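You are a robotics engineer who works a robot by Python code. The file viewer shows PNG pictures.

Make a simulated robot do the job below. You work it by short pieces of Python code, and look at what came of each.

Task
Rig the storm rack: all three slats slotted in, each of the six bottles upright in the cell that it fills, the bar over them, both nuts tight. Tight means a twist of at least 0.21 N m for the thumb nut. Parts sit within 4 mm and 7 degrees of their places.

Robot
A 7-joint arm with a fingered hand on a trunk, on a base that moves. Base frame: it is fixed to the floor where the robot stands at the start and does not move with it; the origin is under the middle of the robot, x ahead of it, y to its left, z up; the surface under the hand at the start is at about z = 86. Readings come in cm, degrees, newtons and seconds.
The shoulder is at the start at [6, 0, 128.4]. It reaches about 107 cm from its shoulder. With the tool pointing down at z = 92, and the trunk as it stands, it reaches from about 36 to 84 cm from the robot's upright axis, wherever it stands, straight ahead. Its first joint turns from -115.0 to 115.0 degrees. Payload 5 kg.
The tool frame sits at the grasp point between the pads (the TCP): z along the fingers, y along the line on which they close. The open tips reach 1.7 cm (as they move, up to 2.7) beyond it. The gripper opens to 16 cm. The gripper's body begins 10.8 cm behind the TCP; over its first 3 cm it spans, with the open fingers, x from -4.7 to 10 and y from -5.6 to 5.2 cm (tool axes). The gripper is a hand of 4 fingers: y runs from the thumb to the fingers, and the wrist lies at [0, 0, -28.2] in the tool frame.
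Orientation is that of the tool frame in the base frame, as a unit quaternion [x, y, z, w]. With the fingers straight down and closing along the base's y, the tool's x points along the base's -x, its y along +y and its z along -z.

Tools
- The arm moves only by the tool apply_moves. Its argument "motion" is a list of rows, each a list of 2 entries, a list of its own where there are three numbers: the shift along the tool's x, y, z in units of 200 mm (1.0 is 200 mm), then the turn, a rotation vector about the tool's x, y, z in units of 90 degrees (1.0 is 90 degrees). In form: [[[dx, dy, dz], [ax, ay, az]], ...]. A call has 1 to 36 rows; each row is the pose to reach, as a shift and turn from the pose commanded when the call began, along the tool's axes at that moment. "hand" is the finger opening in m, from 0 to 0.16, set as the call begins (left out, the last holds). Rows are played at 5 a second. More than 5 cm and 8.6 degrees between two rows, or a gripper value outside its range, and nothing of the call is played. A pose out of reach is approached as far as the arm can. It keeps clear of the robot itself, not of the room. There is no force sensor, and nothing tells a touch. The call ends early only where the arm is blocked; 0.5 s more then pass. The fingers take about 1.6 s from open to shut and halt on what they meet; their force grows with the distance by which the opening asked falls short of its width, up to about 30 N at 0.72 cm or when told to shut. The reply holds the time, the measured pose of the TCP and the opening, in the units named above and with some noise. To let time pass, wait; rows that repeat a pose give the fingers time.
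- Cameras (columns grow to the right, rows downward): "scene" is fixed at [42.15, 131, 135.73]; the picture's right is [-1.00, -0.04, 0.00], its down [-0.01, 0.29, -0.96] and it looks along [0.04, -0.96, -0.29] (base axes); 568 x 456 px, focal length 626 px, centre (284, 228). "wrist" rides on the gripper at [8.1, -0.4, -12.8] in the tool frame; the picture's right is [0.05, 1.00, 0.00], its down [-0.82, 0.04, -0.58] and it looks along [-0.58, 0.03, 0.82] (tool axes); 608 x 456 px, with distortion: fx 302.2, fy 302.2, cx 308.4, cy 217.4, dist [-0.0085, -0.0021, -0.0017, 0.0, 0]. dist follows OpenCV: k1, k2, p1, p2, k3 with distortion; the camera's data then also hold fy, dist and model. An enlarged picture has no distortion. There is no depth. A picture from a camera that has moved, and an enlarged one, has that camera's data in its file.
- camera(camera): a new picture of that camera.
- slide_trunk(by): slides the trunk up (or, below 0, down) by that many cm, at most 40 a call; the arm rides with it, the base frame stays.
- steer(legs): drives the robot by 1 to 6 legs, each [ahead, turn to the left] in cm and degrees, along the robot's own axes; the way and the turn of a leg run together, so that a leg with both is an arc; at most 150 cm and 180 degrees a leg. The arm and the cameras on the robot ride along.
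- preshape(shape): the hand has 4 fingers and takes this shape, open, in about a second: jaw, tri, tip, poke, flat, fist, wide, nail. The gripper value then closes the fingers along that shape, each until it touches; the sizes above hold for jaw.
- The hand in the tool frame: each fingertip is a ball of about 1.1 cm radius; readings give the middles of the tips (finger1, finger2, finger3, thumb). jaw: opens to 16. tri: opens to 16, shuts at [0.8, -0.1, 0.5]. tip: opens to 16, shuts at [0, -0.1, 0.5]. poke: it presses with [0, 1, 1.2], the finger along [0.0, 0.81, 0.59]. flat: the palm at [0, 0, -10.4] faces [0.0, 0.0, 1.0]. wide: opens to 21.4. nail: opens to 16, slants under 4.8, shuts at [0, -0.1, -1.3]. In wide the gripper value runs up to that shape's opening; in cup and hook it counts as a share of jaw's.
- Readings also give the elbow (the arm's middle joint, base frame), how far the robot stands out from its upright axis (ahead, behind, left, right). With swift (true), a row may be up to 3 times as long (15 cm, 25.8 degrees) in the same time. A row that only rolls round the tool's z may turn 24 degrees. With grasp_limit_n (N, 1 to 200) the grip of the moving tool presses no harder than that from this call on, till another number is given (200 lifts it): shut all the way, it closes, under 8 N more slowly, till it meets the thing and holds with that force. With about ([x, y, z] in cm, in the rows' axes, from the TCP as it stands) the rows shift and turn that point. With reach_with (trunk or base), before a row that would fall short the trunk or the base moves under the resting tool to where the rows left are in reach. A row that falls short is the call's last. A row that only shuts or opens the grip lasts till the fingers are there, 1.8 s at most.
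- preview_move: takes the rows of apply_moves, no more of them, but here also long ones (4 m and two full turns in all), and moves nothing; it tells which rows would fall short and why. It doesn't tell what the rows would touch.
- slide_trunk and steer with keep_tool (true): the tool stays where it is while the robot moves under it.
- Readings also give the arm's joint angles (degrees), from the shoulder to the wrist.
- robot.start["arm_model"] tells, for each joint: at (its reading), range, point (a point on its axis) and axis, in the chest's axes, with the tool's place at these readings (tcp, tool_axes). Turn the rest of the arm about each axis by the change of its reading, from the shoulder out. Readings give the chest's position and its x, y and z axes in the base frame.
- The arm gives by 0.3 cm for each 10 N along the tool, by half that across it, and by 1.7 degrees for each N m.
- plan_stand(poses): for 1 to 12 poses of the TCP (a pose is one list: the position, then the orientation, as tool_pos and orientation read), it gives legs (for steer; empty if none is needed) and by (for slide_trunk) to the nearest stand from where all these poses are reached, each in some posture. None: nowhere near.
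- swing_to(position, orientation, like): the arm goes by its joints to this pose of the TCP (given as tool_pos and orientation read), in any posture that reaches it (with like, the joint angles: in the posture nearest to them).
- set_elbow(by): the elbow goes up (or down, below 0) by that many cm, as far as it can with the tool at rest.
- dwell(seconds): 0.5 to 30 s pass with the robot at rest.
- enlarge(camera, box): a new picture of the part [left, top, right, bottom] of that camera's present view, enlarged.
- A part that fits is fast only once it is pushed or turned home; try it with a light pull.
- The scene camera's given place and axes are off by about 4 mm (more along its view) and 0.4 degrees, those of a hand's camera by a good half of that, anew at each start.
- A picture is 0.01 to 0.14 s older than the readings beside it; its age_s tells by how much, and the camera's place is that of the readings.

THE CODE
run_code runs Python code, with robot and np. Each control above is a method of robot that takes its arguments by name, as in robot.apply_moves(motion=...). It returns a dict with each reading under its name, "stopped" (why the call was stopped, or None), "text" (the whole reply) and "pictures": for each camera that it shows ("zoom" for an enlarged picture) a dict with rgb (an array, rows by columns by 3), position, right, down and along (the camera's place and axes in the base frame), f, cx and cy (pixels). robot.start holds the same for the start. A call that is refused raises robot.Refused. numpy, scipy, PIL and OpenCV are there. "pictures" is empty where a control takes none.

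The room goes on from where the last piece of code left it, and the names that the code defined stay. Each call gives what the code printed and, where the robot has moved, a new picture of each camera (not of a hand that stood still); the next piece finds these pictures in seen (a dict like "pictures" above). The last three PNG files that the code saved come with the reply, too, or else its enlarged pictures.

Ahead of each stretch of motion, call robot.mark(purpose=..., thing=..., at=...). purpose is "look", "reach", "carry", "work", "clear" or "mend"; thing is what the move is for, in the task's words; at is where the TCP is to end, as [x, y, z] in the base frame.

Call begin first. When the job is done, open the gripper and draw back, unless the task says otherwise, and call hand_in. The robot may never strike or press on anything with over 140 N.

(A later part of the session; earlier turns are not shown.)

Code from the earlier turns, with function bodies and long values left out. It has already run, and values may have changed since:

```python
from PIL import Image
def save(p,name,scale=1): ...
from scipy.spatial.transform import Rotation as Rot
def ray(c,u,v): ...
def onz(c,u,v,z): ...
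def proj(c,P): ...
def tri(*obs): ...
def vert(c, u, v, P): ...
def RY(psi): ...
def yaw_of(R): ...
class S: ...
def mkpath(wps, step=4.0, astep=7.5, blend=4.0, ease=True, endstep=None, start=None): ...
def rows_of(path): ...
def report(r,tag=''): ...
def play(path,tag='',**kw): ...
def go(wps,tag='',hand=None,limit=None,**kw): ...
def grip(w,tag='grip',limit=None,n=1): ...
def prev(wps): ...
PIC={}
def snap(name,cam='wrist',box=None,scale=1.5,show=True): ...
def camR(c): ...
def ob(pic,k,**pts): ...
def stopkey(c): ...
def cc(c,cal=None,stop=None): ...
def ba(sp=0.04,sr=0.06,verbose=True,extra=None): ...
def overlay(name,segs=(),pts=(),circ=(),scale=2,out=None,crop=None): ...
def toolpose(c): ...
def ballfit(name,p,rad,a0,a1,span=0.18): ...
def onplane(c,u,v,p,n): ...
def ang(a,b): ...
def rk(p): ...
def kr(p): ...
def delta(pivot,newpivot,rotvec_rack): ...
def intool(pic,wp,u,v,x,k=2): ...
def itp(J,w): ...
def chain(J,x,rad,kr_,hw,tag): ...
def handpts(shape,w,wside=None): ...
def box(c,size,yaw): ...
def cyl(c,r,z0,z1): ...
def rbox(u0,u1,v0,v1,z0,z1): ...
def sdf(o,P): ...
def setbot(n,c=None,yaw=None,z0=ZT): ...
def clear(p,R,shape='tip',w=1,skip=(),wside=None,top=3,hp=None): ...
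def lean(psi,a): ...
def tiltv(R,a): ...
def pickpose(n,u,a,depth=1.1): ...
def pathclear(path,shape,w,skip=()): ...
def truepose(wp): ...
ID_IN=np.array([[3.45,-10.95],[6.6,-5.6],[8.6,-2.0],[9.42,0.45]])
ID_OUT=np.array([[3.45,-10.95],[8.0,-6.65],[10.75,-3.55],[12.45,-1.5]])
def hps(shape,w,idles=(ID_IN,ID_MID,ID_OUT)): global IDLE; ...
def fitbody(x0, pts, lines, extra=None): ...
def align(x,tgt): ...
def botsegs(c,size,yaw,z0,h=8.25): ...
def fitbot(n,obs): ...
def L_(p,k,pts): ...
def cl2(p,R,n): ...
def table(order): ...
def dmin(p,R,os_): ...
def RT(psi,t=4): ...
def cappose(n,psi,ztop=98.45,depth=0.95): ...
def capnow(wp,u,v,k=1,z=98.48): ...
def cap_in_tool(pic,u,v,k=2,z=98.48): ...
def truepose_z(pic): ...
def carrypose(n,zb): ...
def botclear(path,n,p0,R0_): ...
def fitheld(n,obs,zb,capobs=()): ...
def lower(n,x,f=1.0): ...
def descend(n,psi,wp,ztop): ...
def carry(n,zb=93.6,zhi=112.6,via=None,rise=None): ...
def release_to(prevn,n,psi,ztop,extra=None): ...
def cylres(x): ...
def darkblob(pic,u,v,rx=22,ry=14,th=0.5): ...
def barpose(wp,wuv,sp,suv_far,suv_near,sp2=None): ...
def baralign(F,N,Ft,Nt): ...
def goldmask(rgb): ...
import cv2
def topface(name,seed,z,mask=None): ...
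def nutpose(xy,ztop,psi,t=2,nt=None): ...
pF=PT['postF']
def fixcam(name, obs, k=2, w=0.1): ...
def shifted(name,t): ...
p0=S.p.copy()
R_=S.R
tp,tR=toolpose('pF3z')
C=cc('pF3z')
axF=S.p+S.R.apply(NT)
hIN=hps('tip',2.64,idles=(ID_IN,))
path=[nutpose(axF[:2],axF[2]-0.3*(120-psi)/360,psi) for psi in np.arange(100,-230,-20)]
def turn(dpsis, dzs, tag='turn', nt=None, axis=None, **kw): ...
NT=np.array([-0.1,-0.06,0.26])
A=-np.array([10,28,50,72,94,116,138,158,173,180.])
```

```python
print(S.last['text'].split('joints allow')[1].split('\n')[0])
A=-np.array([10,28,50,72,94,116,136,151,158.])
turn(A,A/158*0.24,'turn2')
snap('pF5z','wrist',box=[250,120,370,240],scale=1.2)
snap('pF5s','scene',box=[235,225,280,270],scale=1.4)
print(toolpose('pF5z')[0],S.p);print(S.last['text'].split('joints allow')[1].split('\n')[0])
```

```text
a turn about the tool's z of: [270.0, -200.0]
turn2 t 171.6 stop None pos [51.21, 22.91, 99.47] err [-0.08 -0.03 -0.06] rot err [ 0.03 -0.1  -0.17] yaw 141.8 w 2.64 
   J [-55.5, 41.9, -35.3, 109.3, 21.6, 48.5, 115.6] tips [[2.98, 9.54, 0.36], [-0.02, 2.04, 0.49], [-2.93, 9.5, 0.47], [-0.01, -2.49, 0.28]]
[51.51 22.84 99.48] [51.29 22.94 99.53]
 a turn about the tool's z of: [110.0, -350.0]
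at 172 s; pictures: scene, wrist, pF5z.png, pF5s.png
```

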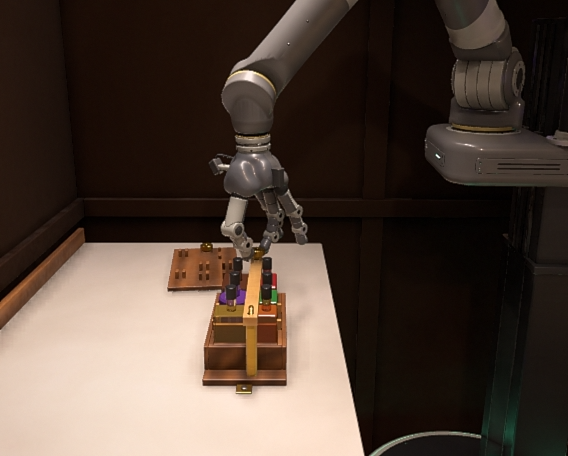

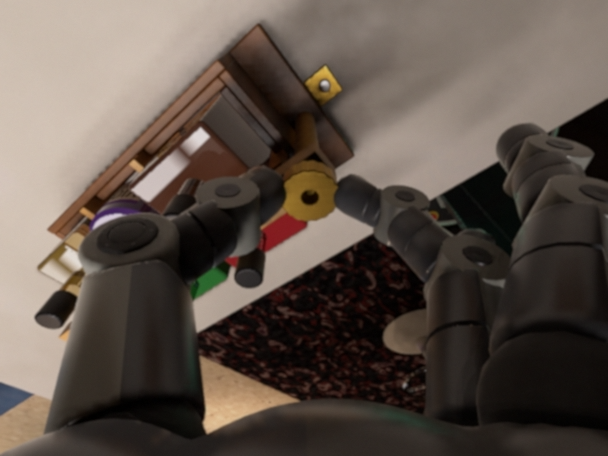

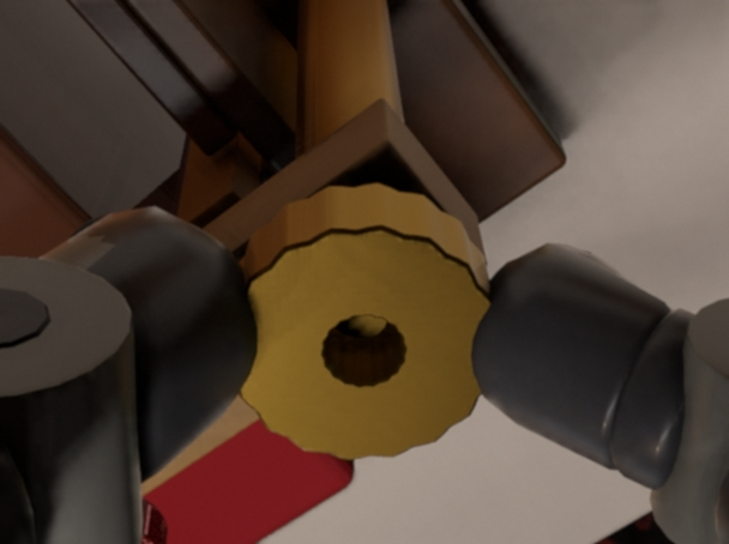

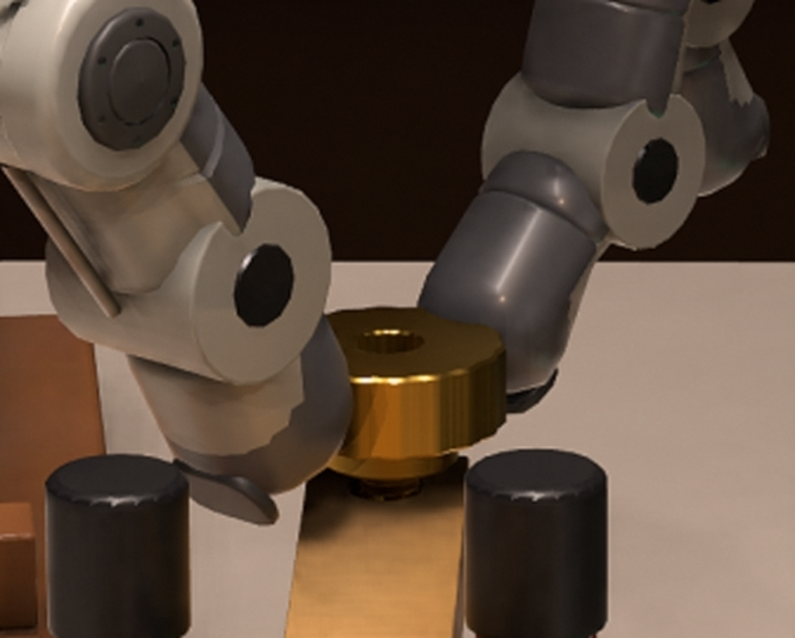

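```python
def zat(name,u,v,y,k=1.4): return onplane(cc(name),u/k,v/k,[0,y,0],[0,1,0])
print('nut tops',[zat(n,389,v,22.95)[2] for n,v in (('pF3s',324),('pF4s',337),('pF5s',341.5))],'bar top',zat('pF5s',387,488,22.95)[2])
print('thumb nail psi142',zat('pF5s',272,524,22.95+0.786*2.4))
print('thumb nail psi120',zat('pF3s',217,486,22.95+0.5*2.6))
print('finger nail psi-60',zat('pF4s',258,478,22.95+0.5*2.1),'thumb nail',zat('pF4s',603,437,22.95-0.5*3.0))
print('collar bottom',zat('pF5s',389,482,22.95+0.875),zat('pF4s',389,478,22.95+0.875))
# model
H,tags=hIN
for t in ('Tnail','F2nail'):
    idx=[i for i,x in enumerate(tags) if x==t];P=H[idx];print(t,P.round(2))
```

```text
nut tops [np.float64(99.54441310468009), np.float64(99.36768392062203), np.float64(99.3064716498549)] bar top 97.30285585250707
thumb nail psi142 [52.62 24.84 97.47]
thumb nail psi120 [53.38 24.25 97.76]
finger nail psi-60 [52.88 24.   97.79] thumb nail [48.59 21.45 97.52]
collar bottom [51.21 23.83 97.7 ] [51.21 23.83 97.75]
Tnail [[-0.45 -2.74  1.72  0.1 ]
 [ 0.45 -2.74  1.72  0.1 ]]
F2nail [[-0.45  2.13  1.95  0.1 ]
 [ 0.45  2.13  1.95  0.1 ]]
at 172 s; pictures: none, as the robot has not moved
```

```python
A=-np.array([10,28,50,70,82,86.])
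turn(A,-A/86*0.08,'turn3')
grip(3.9,'open')
snap('pF6z','wrist',box=[250,120,370,240],scale=1.2)
snap('pF6s','scene',box=[235,225,280,270],scale=1.4)
print(toolpose('pF6z')[0],S.p);print(S.last['text'].split('joints allow')[1].split('\n')[0])
```

```text
turn3 t 173.1 stop None pos [51.09, 22.92, 99.51] err [-0.05 -0.07 -0.1 ] rot err [ 0.02 -0.14 -0.21] yaw 55.8 w 2.63 
   J [-73.7, 59.0, -63.7, 110.2, 46.5, 70.0, 172.8] tips [[2.98, 9.54, 0.36], [-0.02, 2.04, 0.49], [-2.93, 9.5, 0.47], [-0.01, -2.49, 0.28]]
open t 174.6 stop None pos [51.2, 23.03, 99.45] err [ 0.06  0.04 -0.16] rot err [-0.03 -0.04 -0.05] yaw 55.9 w 4.05 
   J [-73.6, 59.0, -63.6, 110.2, 46.6, 69.9, 172.7] tips [[2.98, 12.35, -1.53], [-0.06, 3.0, 0.62], [-3.01, 12.37, -1.38], [-0.1, -3.18, 0.44]]
[51.2  22.94 99.46] [51.14 22.99 99.61]
 a turn about the tool's z of: [30.0, -360.0]
at 175 s; pictures: scene, wrist, pF6z.png, pF6s.png
```

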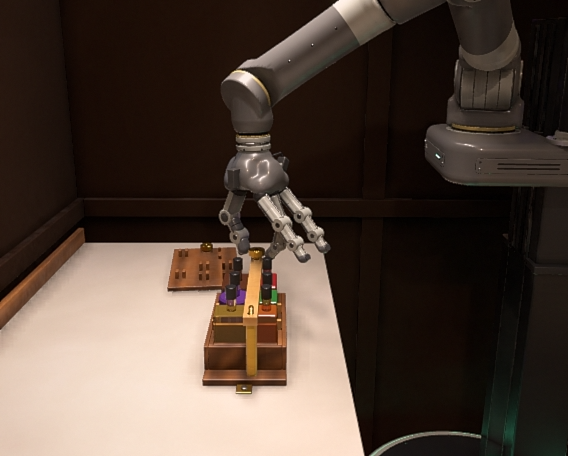

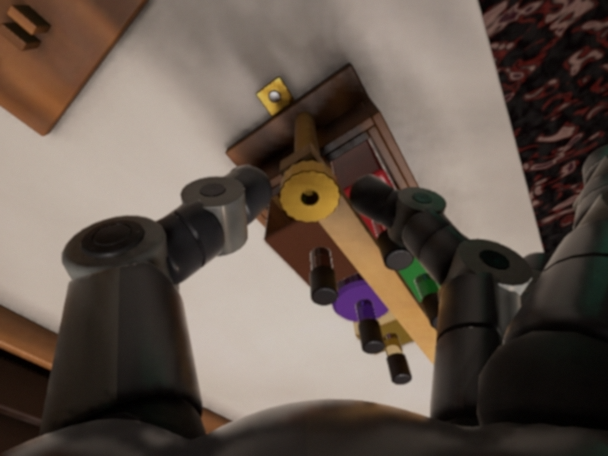

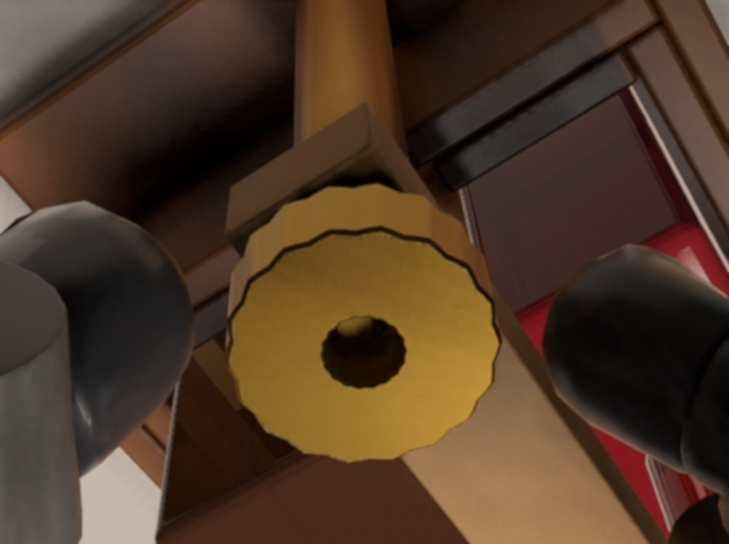

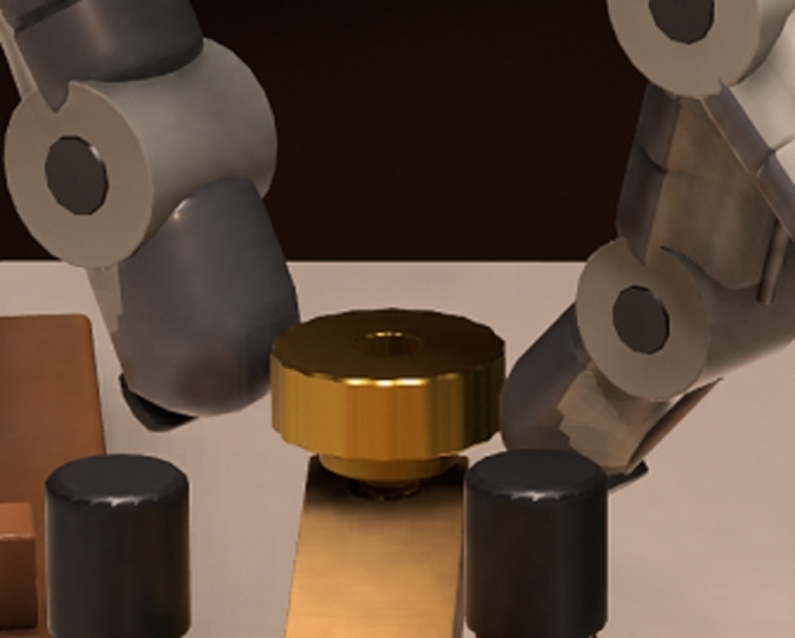

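```python
print('nut top',zat('pF6s',389,344,22.95)[2])
hO=hps('tip',4.05,idles=(ID_OUT,))
for dz in (0,0.4,0.8,1.2):
    res=[]
    for psi in range(120,-310,-5):
        p,R=nutpose(pF[:2],99.25+dz,psi,t=0,nt=np.array([-0.05,-0.1,0.36]))
        res.append(clear(p,R,hp=hO,top=1,skip=('nutA','postF'))[0]+(psi,))
    print(dz,sorted(res)[:1],sorted([x for x in res if x[1]!='bar'])[:1])
tp,tR=toolpose('pF6z');C=cc('pF6z')
for zt in (0.2,0.28):
    q=onplane(C,363.5/1.2,352/1.2,tp+tR.apply([0,0,zt]),tR.apply([0,0,1]));print(zt,tR.inv().apply(q-tp))
print(S.p+S.R.apply(NT))
```

```text
nut top 99.27245665292709
0 [(0.28, 'bar', 'F2nail', -25)] [(0.36, 'cherry', 'F2k', 35)]
0.4 [(0.59, 'cherry', 'F2', 20)] [(0.59, 'cherry', 'F2', 20)]
0.8 [(0.86, 'cherry', 'F2', 20)] [(0.86, 'cherry', 'F2', 20)]
1.2 [(1.13, 'cherry', 'F2', 20)] [(1.13, 'cherry', 'F2', 20)]
0.2 [-0.12 -0.07  0.2 ]
0.28 [-0.16 -0.07  0.28]
[51.24 23.04 99.35]
at 175 s; pictures: none, as the robot has not moved
```

```python
def prof(total,vmax=23.5,v0=(8,17),v1=(16,7)):
    # cumulative angles with eased ends
    a=abs(total);mid=a-sum(v0)-sum(v1)
    if mid<=0:
        n=max(1,int(np.ceil(a/8.0)));st=[a/n]*n
    else:
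        n=int(np.ceil(mid/vmax));st=list(v0)+[mid/n]*n+list(v1)
    return np.sign(total)*np.cumsum(st)
def windback(total,up,dzend,tag='back',**kw):
    A=prof(total,v0=(3,8,17),v1=(16,8,3));n=len(A)
    dz=np.full(n,float(up));dz[0]=up*0.55;dz[-2]=dzend+(up-dzend)*0.4;dz[-1]=dzend
    return turn(A,dz,tag,**kw)
PSI=-304.0
try:
    windback(424,0.8,0.19)
    PSI=120.0
except robot.Refused as e: print('refused',e)
snap('pF7z','wrist',box=[250,120,370,240],scale=1.2)
snap('pF7s','scene',box=[235,225,280,270],scale=1.4)
print(toolpose('pF7z')[0],S.p)
```

```text
refused -4.586093461765406 is not a number from -4.44444 to 4.44444
[51.2  22.94 99.46] [51.14 22.99 99.61]
at 175 s; pictures: pF7z.png, pF7s.png
```

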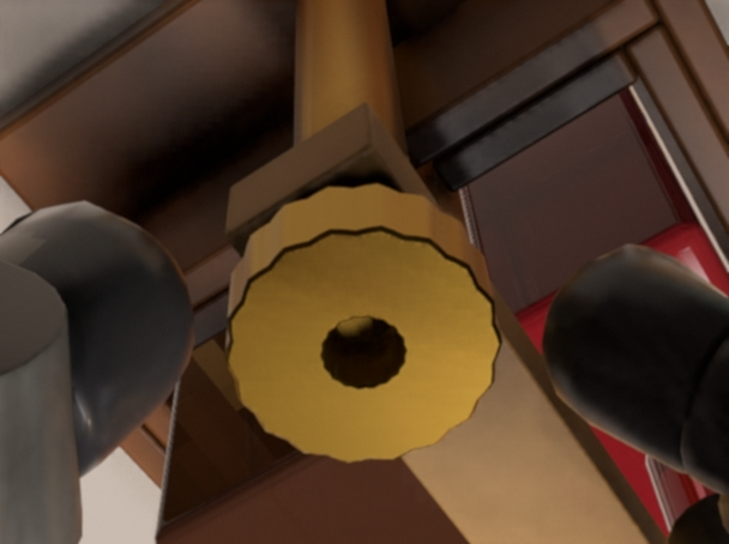

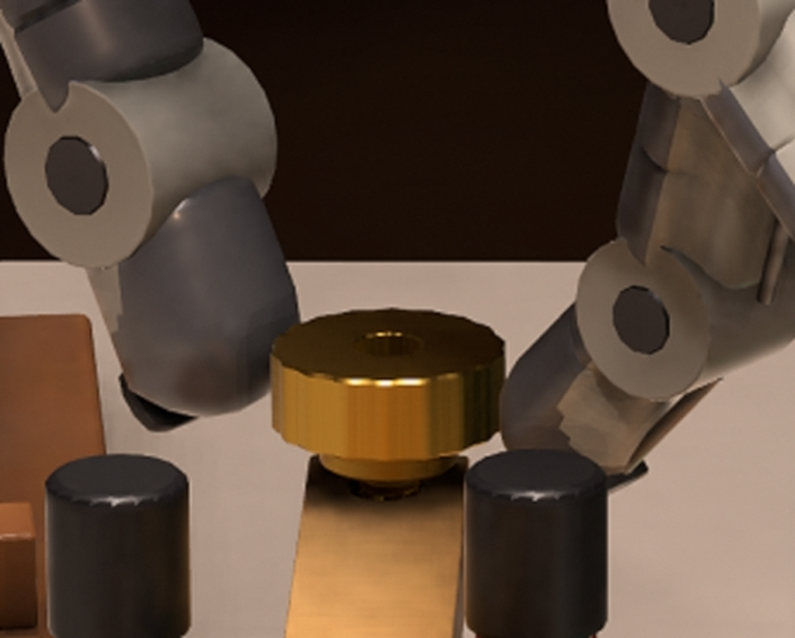

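```python
try:
    windback(398,0.8,0.19)
    PSI=94.0
except robot.Refused as e: print('refused',e)
snap('pF7z','wrist',box=[250,120,370,240],scale=1.2)
snap('pF7s','scene',box=[235,225,280,270],scale=1.4)
print(toolpose('pF7z')[0],S.p)
```

```text
back t 179.2 stop None pos [51.21, 22.8, 99.59] err [ 0.01 -0.14 -0.21] rot err [ 0.15  0.03 -0.03] yaw 94.0 w 4.09 
   J [-2.3, 39.9, 29.6, 109.4, -40.2, 46.6, -147.5] tips [[3.02, 12.56, -1.47], [-0.06, 3.0, 0.62], [-2.98, 12.42, -1.52], [-0.1, -3.18, 0.44]]
[51.34 22.8  99.72] [51.2  22.94 99.8 ]
at 179 s; pictures: scene, wrist, pF7z.png, pF7s.png
```

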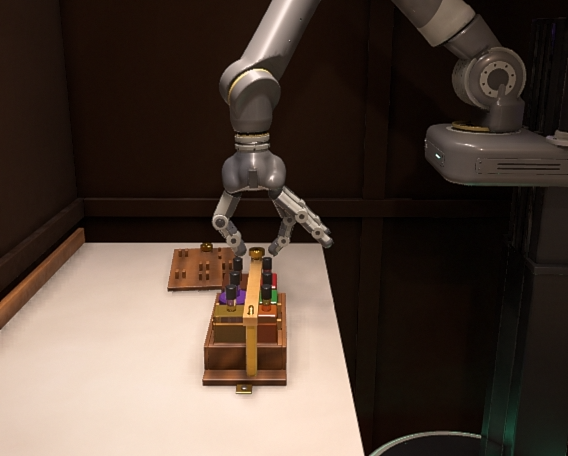

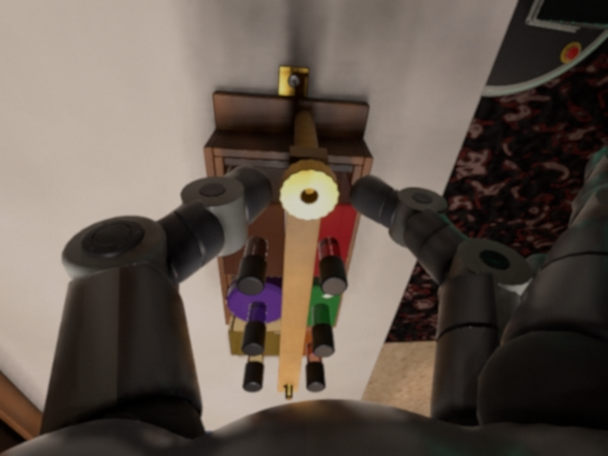

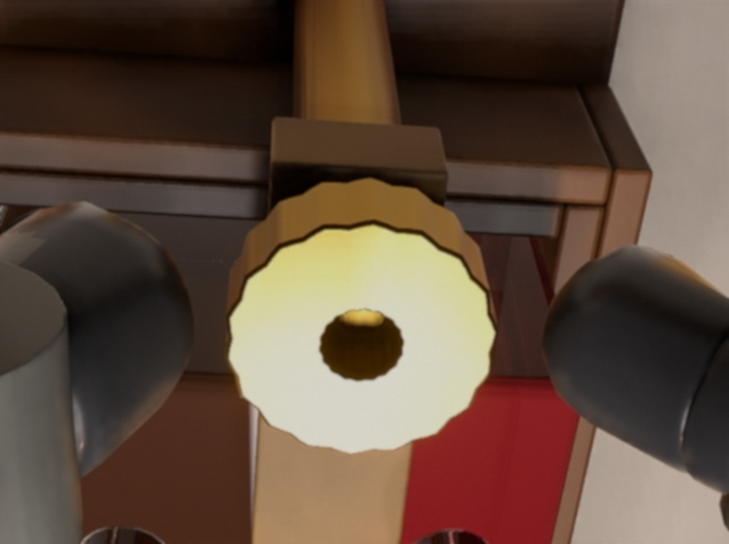

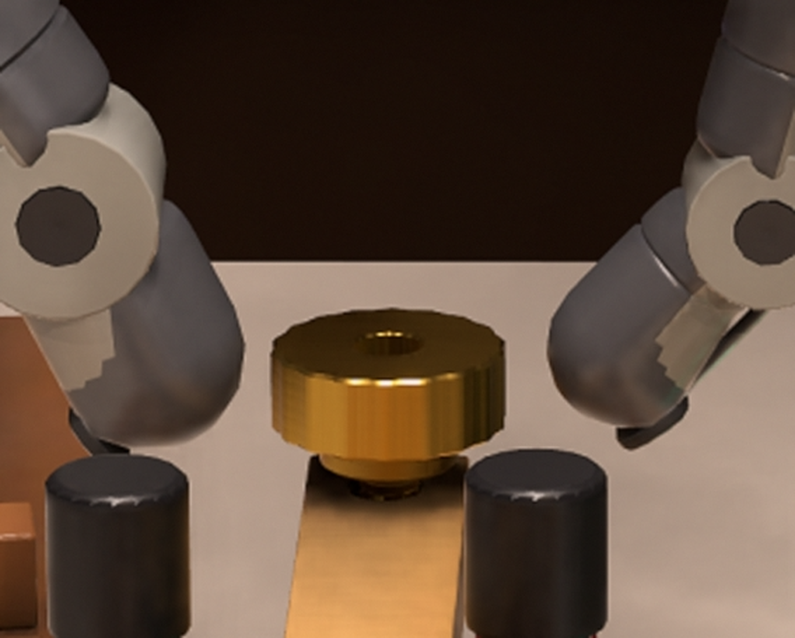

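```python
ax=S.p+S.R.apply(NT)
NT=np.array([-0.04,-0.06,0.28])
p=np.array([ax[0],ax[1],0])-S.R.apply(NT);p[2]=S.p[2]-0.1
play([(p,S.R)],'pinch',hand=0,grasp_limit_n=18)
snap('pF8z','wrist',box=[250,120,370,240],scale=1.2)
snap('pF8s','scene',box=[235,225,280,270],scale=1.4)
print(toolpose('pF8z')[0],S.p)
```

```text
pinch t 179.9 stop None pos [51.28, 22.99, 99.51] err [ 0.09 -0.01 -0.19] rot err [ 0.15  0.03 -0.19] yaw 93.8 w 3.13 
   J [-2.6, 40.0, 29.5, 109.3, -40.2, 46.5, -147.1] tips [[3.02, 12.56, -1.47], [0.03, 2.48, 0.62], [-2.98, 12.42, -1.52], [-0.01, -2.69, 0.43]]
[51.13 22.96 99.56] [51.19 23.   99.7 ]
at 180 s; pictures: scene, wrist, pF8z.png, pF8s.png
```

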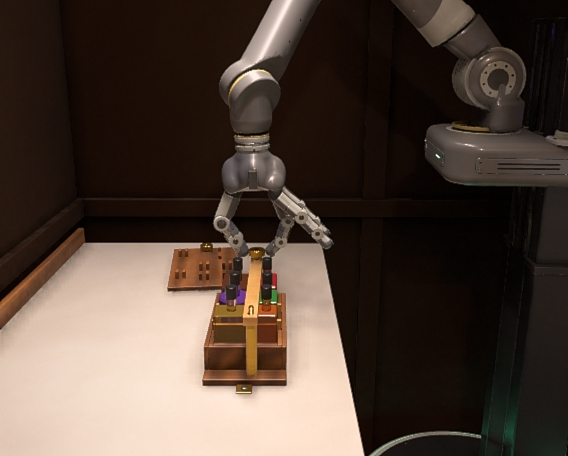

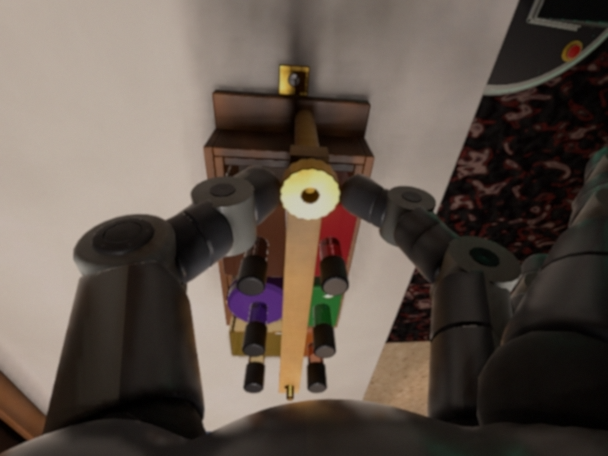

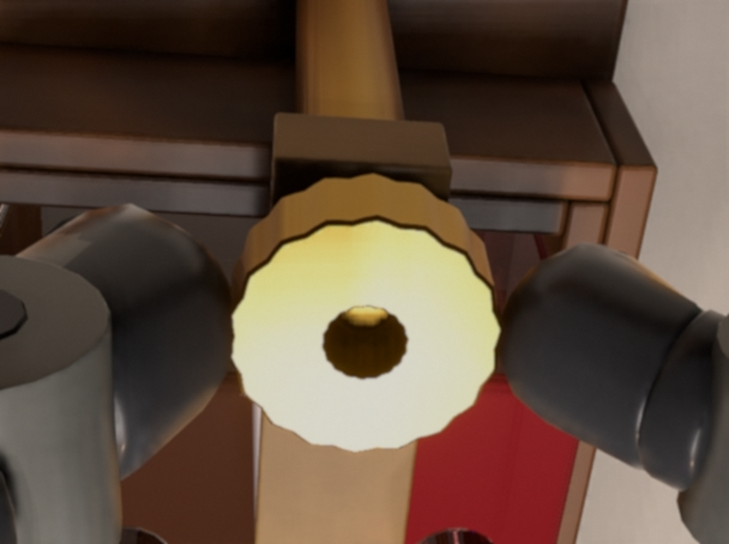

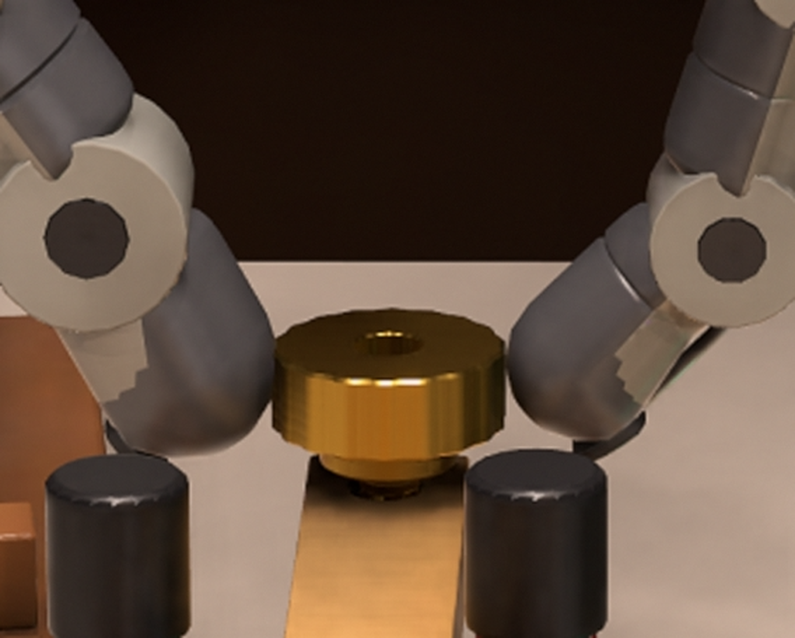

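```python
snap('pF8z','wrist',box=[250,120,370,240],scale=1.2,show=False)
snap('pF8s','scene',box=[235,225,280,270],scale=1.4,show=True)
a=PIC['pF8z']['rgb'];Image.fromarray(a).save('pF8z.png')
print(a.shape)
```

```text
(454, 608, 3)
at 180 s; pictures: pF8s.png, pF8z.png
```

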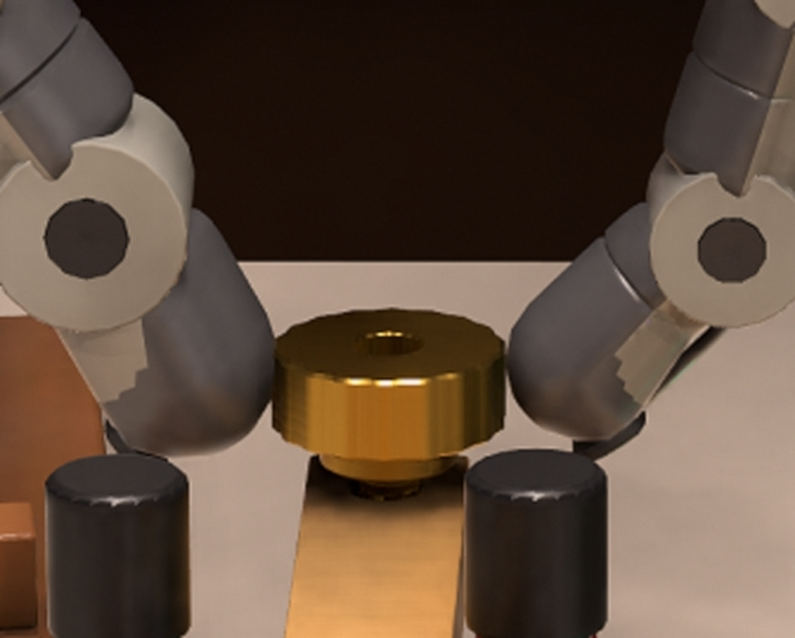

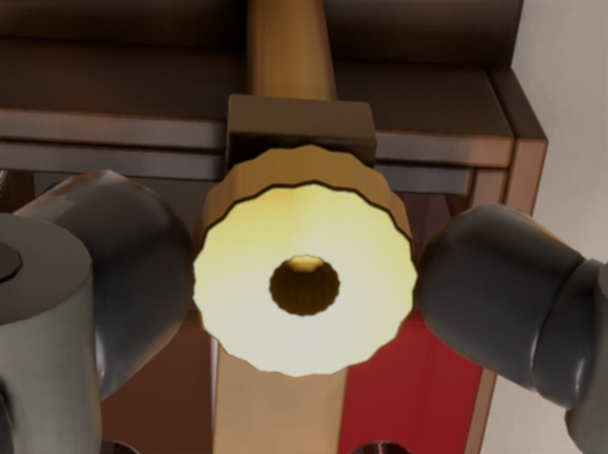

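```python
grip(0,'squeeze',limit=18)
snap('pF9z0','wrist',box=[250,120,370,240],scale=1.2,show=False)
snap('pF9s0','scene',box=[235,225,280,270],scale=1.4,show=False)
if S.last['width']<2.85 and S.last['width']>2.3:
    A=prof(-398,v0=(8,17),v1=(16,7))
    turn(A,A/360*0.15,'stroke2');PSI-=398
snap('pF9z','wrist',box=[250,120,370,240],scale=1.2,show=False)
snap('pF9s','scene',box=[235,225,280,270],scale=1.4)
def pair(a,b,name,s=1.0):
    im=np.concatenate([PIC[a]['rgb'],PIC[b]['rgb']],1);im=Image.fromarray(im);im=im.resize((int(im.width*s),int(im.height*s)),Image.LANCZOS);im.save(name)
pair('pF9z0','pF9z','pairw.png');save(PIC['pF9s0'],'pF9s0.png',1.4)
print(toolpose('pF9z')[0],S.p)
```

```text
squeeze t 180.6 stop None pos [51.3, 22.98, 99.49] err [ 0.11 -0.02 -0.21] rot err [ 0.07 -0.05 -0.19] yaw 93.8 w 2.7 
   J [-2.6, 40.1, 29.5, 109.3, -40.2, 46.4, -147.0] tips [[3.02, 11.84, -0.91], [-0.03, 2.2, 0.43], [-3.07, 11.8, -0.87], [-0.05, -2.57, 0.39]]
stroke2 t 184.9 stop None pos [51.35, 22.95, 99.41] err [ 0.17 -0.08 -0.12] rot err [ 0.08 -0.24 -0.05] yaw 56.0 w 2.69 
   J [-76.2, 63.8, -68.4, 110.2, 49.5, 75.8, 168.5] tips [[2.95, 9.4, 0.4], [-0.03, 2.2, 0.43], [-2.98, 9.65, 0.48], [-0.05, -2.57, 0.39]]
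[51.34 23.   99.43] [51.18 23.03 99.53]
at 185 s; pictures: scene, wrist, pF9s.png, pairw.png, pF9s0.png
```

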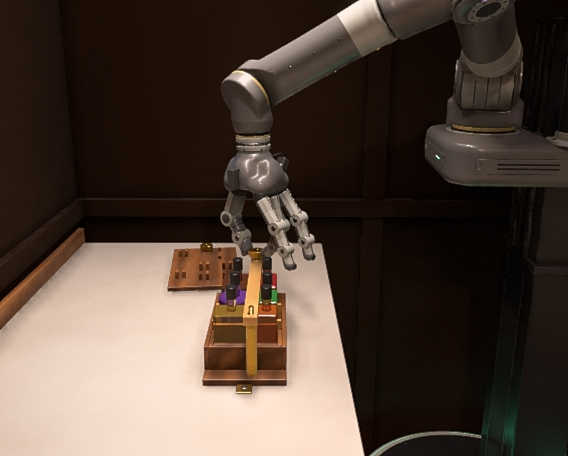

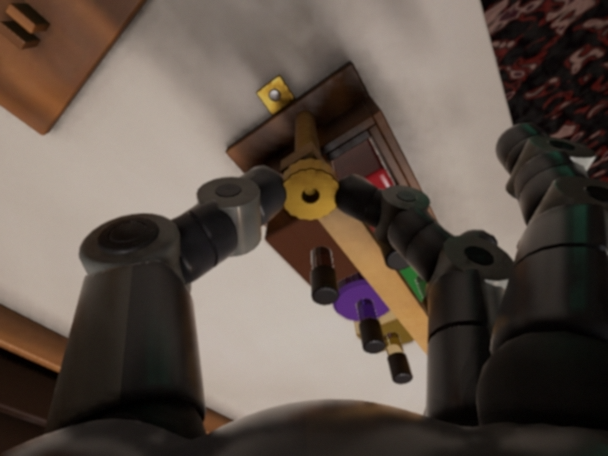

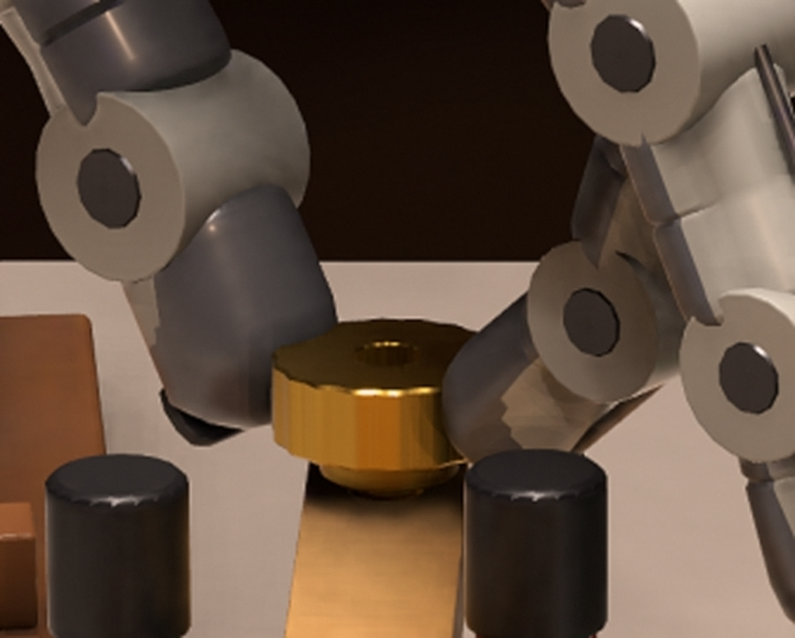

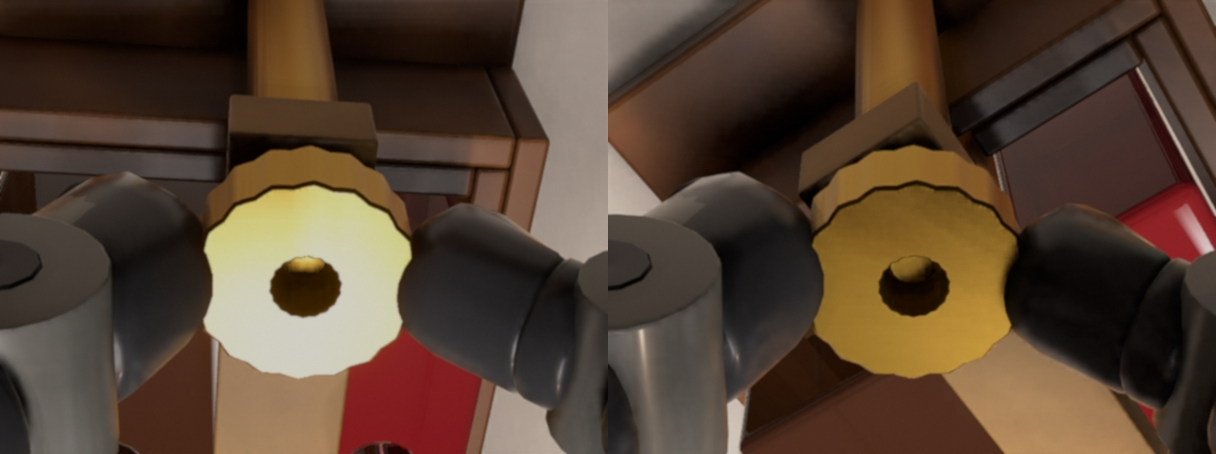

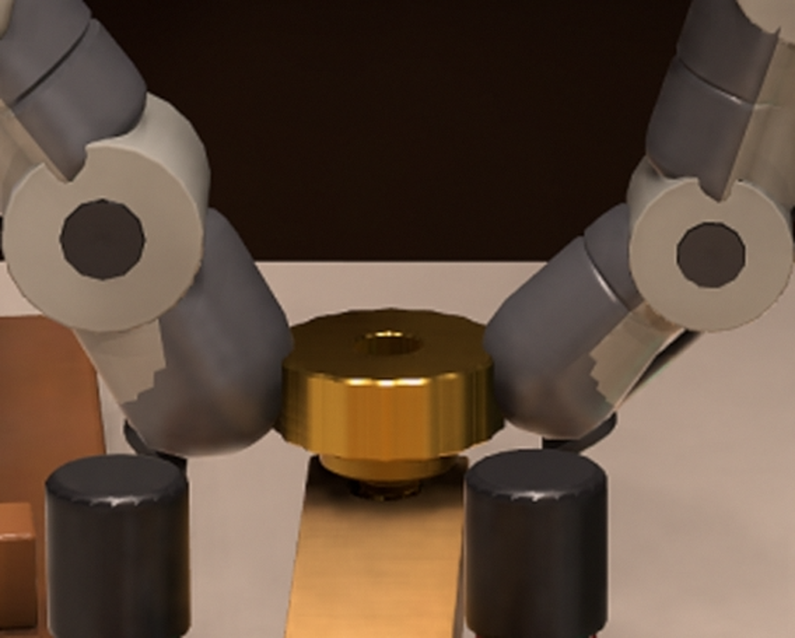

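```python
print('nut top',zat('pF9s',389,354,22.95)[2],'collar',zat('pF9s',389,495.5,22.95+0.875)[2],'thumb nail',zat('pF9s',205,446,21.33)[2])
grip(3.9,'open')
ax=S.p+S.R.apply(NT)
windback(398,0.8,0.0);PSI+=398
R=RT(yaw_of(S.R),0);ax2=S.p+S.R.apply(NT)
play([(ax2-R.apply(NT),R)],'pinch',hand=0,grasp_limit_n=18)
grip(0,'squeeze',limit=18)
snap('pF10z','wrist',box=[250,120,370,240],scale=1.2)
snap('pF10s','scene',box=[235,225,280,270],scale=1.4)
print(toolpose('pF10z')[0],S.p,PSI)
```

```text
nut top 99.13633820368074 collar 97.51458034091974 thumb nail 97.26856997966269
open t 186.4 stop None pos [51.15, 23.13, 99.35] err [-0.03  0.1  -0.18] rot err [ 0.02 -0.14  0.1 ] yaw 56.1 w 3.85 
   J [-76.2, 63.7, -68.3, 110.2, 49.4, 75.8, 168.5] tips [[2.98, 12.4, -1.38], [-0.11, 2.98, 0.59], [-2.96, 12.37, -1.41], [0.02, -3.25, 0.32]]
back t 191.2 stop None pos [51.28, 23.04, 99.18] err [ 0.09  0.04 -0.35] rot err [-0.02  0.19 -0.03] yaw 94.0 w 3.89 
   J [-6.9, 39.0, 24.2, 109.1, -34.6, 45.0, -150.9] tips [[3.01, 12.48, -1.54], [-0.11, 2.98, 0.59], [-3.03, 12.5, -1.49], [0.02, -3.25, 0.32]]
pinch t 191.9 stop None pos [51.25, 23.07, 99.23] err [ 0.07  0.07 -0.3 ] rot err [-0.01  0.16 -0.03] yaw 94.0 w 2.79 
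   J [-7.8, 37.8, 23.4, 110.9, -35.1, 42.1, -148.3] tips [[3.01, 12.48, -1.54], [0.07, 2.49, 0.69], [-3.03, 12.5, -1.49], [0.02, -2.67, 0.33]]
squeeze t 192.6 stop None pos [51.23, 23.07, 99.22] err [ 0.05  0.07 -0.31] rot err [-0.01  0.16 -0.03] yaw 94.0 w 2.59 
   J [-7.7, 37.8, 23.4, 110.9, -35.1, 42.1, -148.3] tips [[3.06, 11.43, -0.67], [0.01, 2.23, 0.61], [-2.98, 11.48, -0.72], [0.03, -2.61, 0.42]]
[51.33 23.11 99.27] [51.18 23.   99.53] 94.0
at 193 s; pictures: scene, wrist, pF10z.png, pF10s.png
```

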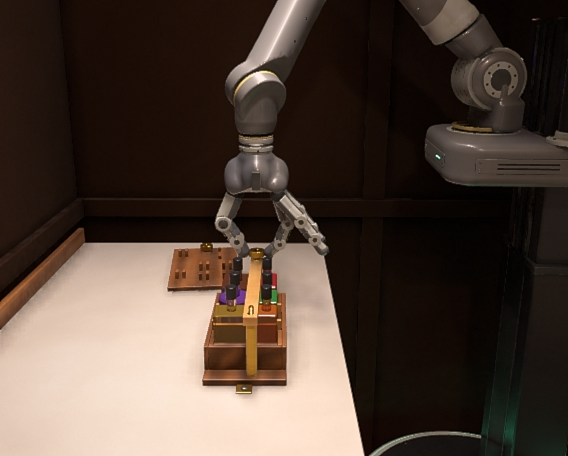

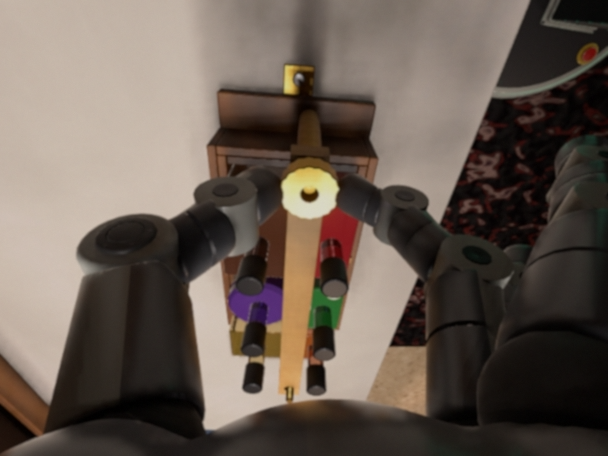

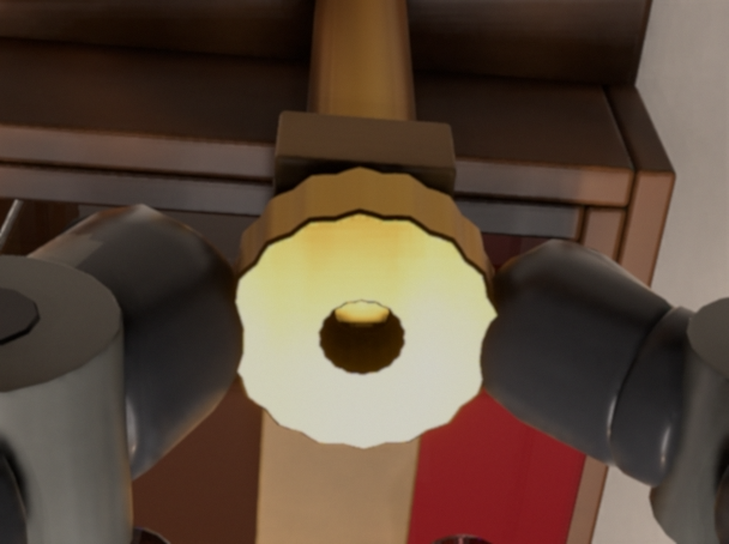

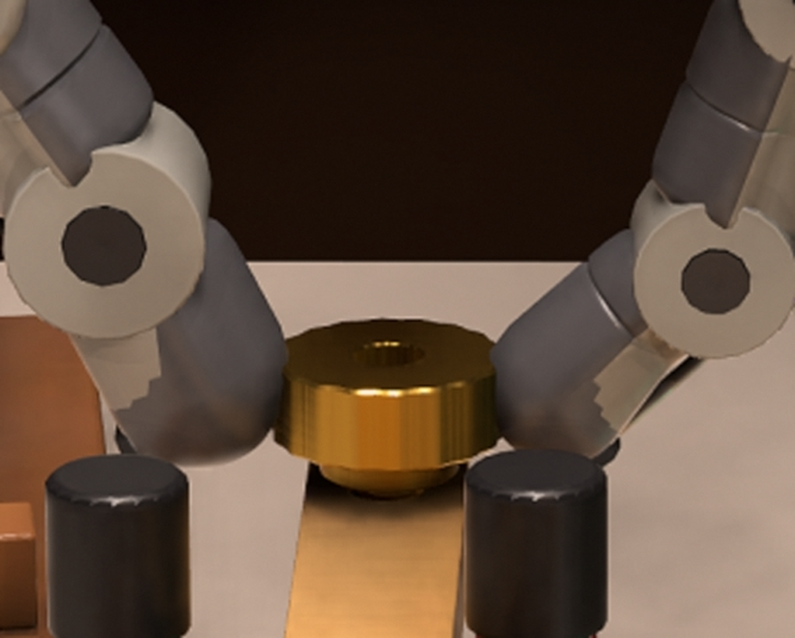

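```python
p0=S.p.copy();R=S.R
d=np.array([0,-0.06,0.27])
play([(p0,R),(p0,R),(p0+d*0.6,R),(p0+d,R)],'ease',hand=3.3)
grip(0,'squeeze',limit=18)
snap('pF11z','wrist',box=[250,120,370,240],scale=1.2)
snap('pF11s','scene',box=[235,225,280,270],scale=1.4)
print(toolpose('pF11z')[0],S.p,PSI)
```

```text
ease t 194.5 stop None pos [51.21, 22.73, 99.47] err [ 0.03 -0.21 -0.33] rot err [-0.01  0.16 -0.03] yaw 94.0 w 3.23 
   J [-7.4, 37.5, 23.6, 111.0, -35.1, 42.3, -148.6] tips [[3.0, 12.2, -1.21], [0.02, 2.6, 0.77], [-2.99, 12.23, -1.18], [0.05, -2.9, 0.37]]
squeeze t 195.6 stop None pos [51.19, 22.73, 99.42] err [ 0.01 -0.21 -0.38] rot err [-0.01  0.16 -0.11] yaw 93.9 w 2.54 
   J [-7.5, 37.5, 23.5, 111.0, -35.0, 42.3, -148.5] tips [[3.03, 10.71, -0.08], [-0.03, 2.19, 0.57], [-3.0, 10.81, -0.28], [-0.02, -2.52, 0.35]]
[51.26 22.98 99.57] [51.18 22.94 99.8 ] 94.0
at 196 s; pictures: scene, wrist, pF11z.png, pF11s.png
```

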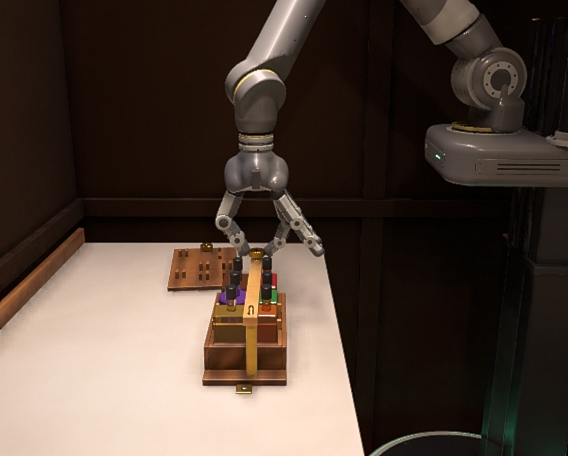

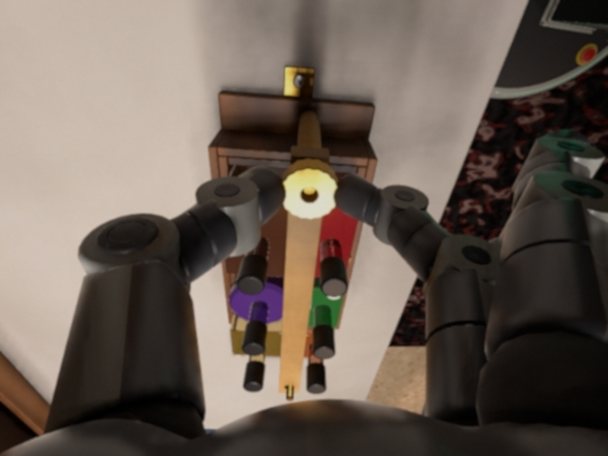

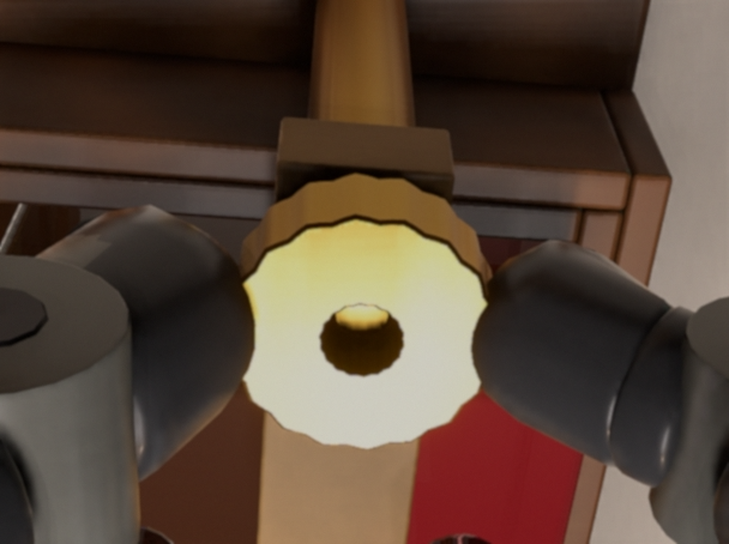

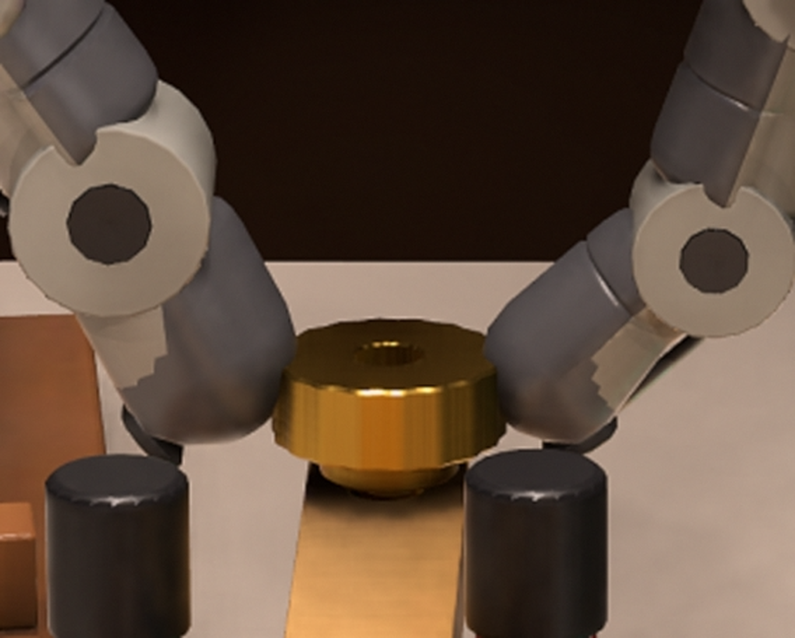

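```python
NT=np.array([-0.08,-0.07,0.45])
A=prof(-398,v0=(8,17),v1=(16,7))
turn(A,A/398*0.23,'stroke3');PSI-=398
snap('pF12z','wrist',box=[250,120,370,240],scale=1.2,show=False)
snap('pF12s','scene',box=[235,225,280,270],scale=1.4)
pair('pF11z','pF12z','pairw.png')
print(toolpose('pF12z')[0],S.p)
```

```text
stroke3 t 199.8 stop None pos [51.22, 22.91, 99.55] err [ 0.07 -0.08 -0.02] rot err [-0.05 -0.16 -0.05] yaw 55.9 w 2.49 
   J [-78.4, 65.4, -70.4, 111.2, 50.9, 75.7, 168.4] tips [[2.98, 10.14, 0.15], [-0.02, 2.1, 0.55], [-2.99, 10.22, 0.27], [-0.02, -2.52, 0.35]]
[51.31 22.92 99.45] [51.15 22.99 99.57]
at 200 s; pictures: scene, wrist, pF12s.png, pairw.png
```

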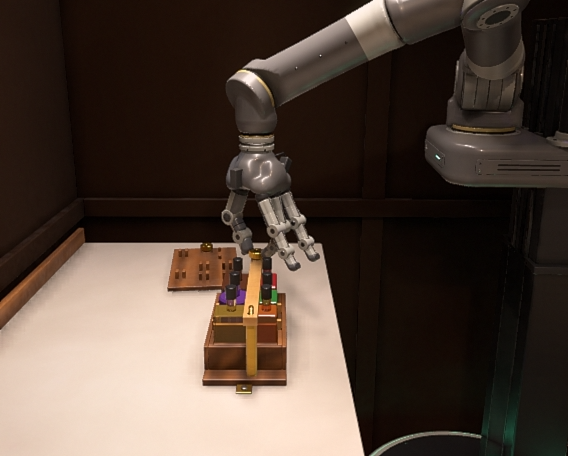

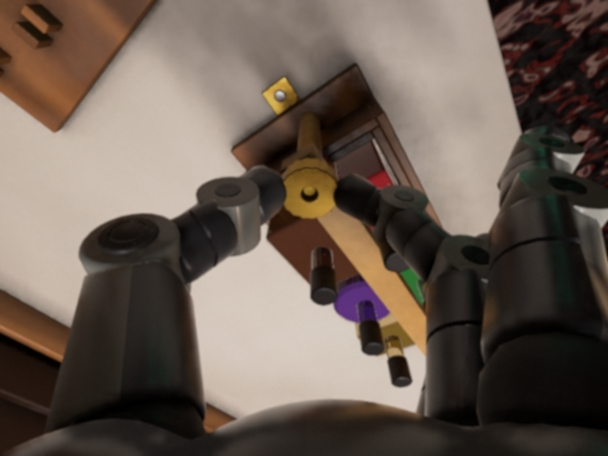

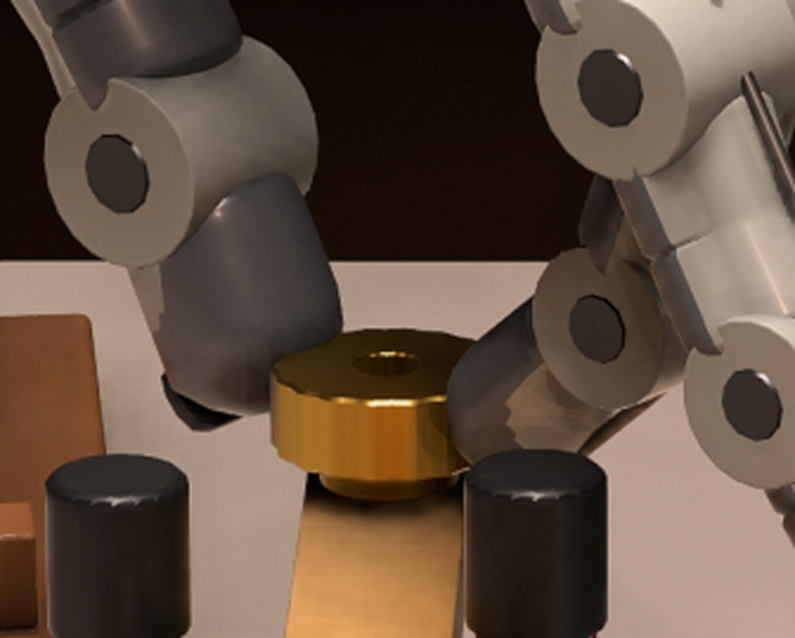

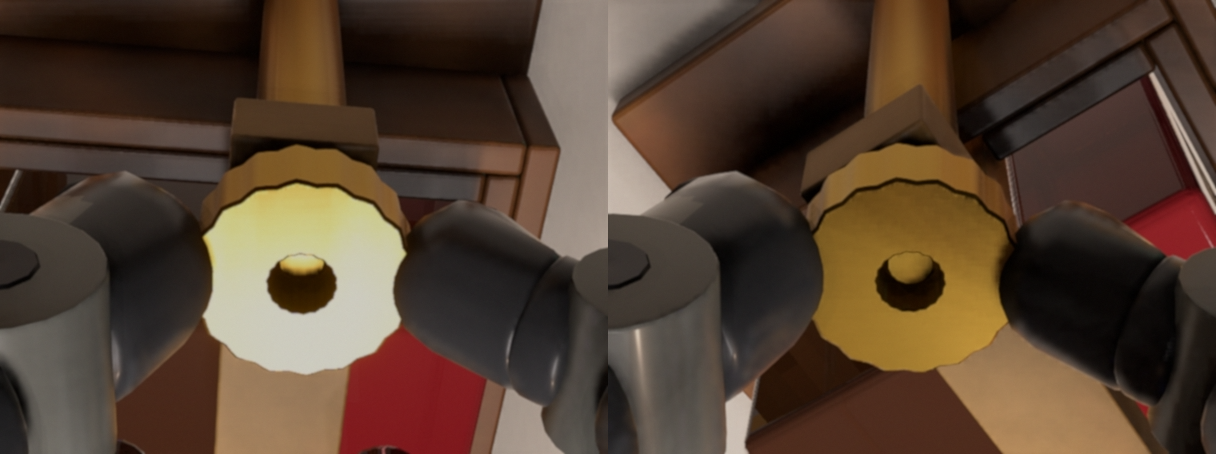

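```python
def rect(name,zt,c=(-0.1,-0.07),half=1.8,n=420):
    tp,tR=toolpose(name);C=cc(name)
    g=np.linspace(-half,half,n);Y,X=np.meshgrid(g,-g)
    P=np.stack([X.ravel()+c[0],Y.ravel()+c[1],np.full(n*n,zt)],1)
    uv=proj(C,tp+tR.apply(P)).astype(np.float32)
    return cv2.remap(PIC[name]['rgb'],uv[:,0].reshape(n,n),uv[:,1].reshape(n,n),cv2.INTER_CUBIC)
im=np.concatenate([rect('pF9z0',0.35),rect('pF9z',0.35),rect('pF11z',0.45),rect('pF12z',0.45)],1)
Image.fromarray(im).save('rect.png')
snap('pF12c','scene',box=[247,244,267,264],scale=1.4)
```

```text
at 200 s; pictures: rect.png, pF12c.png
```

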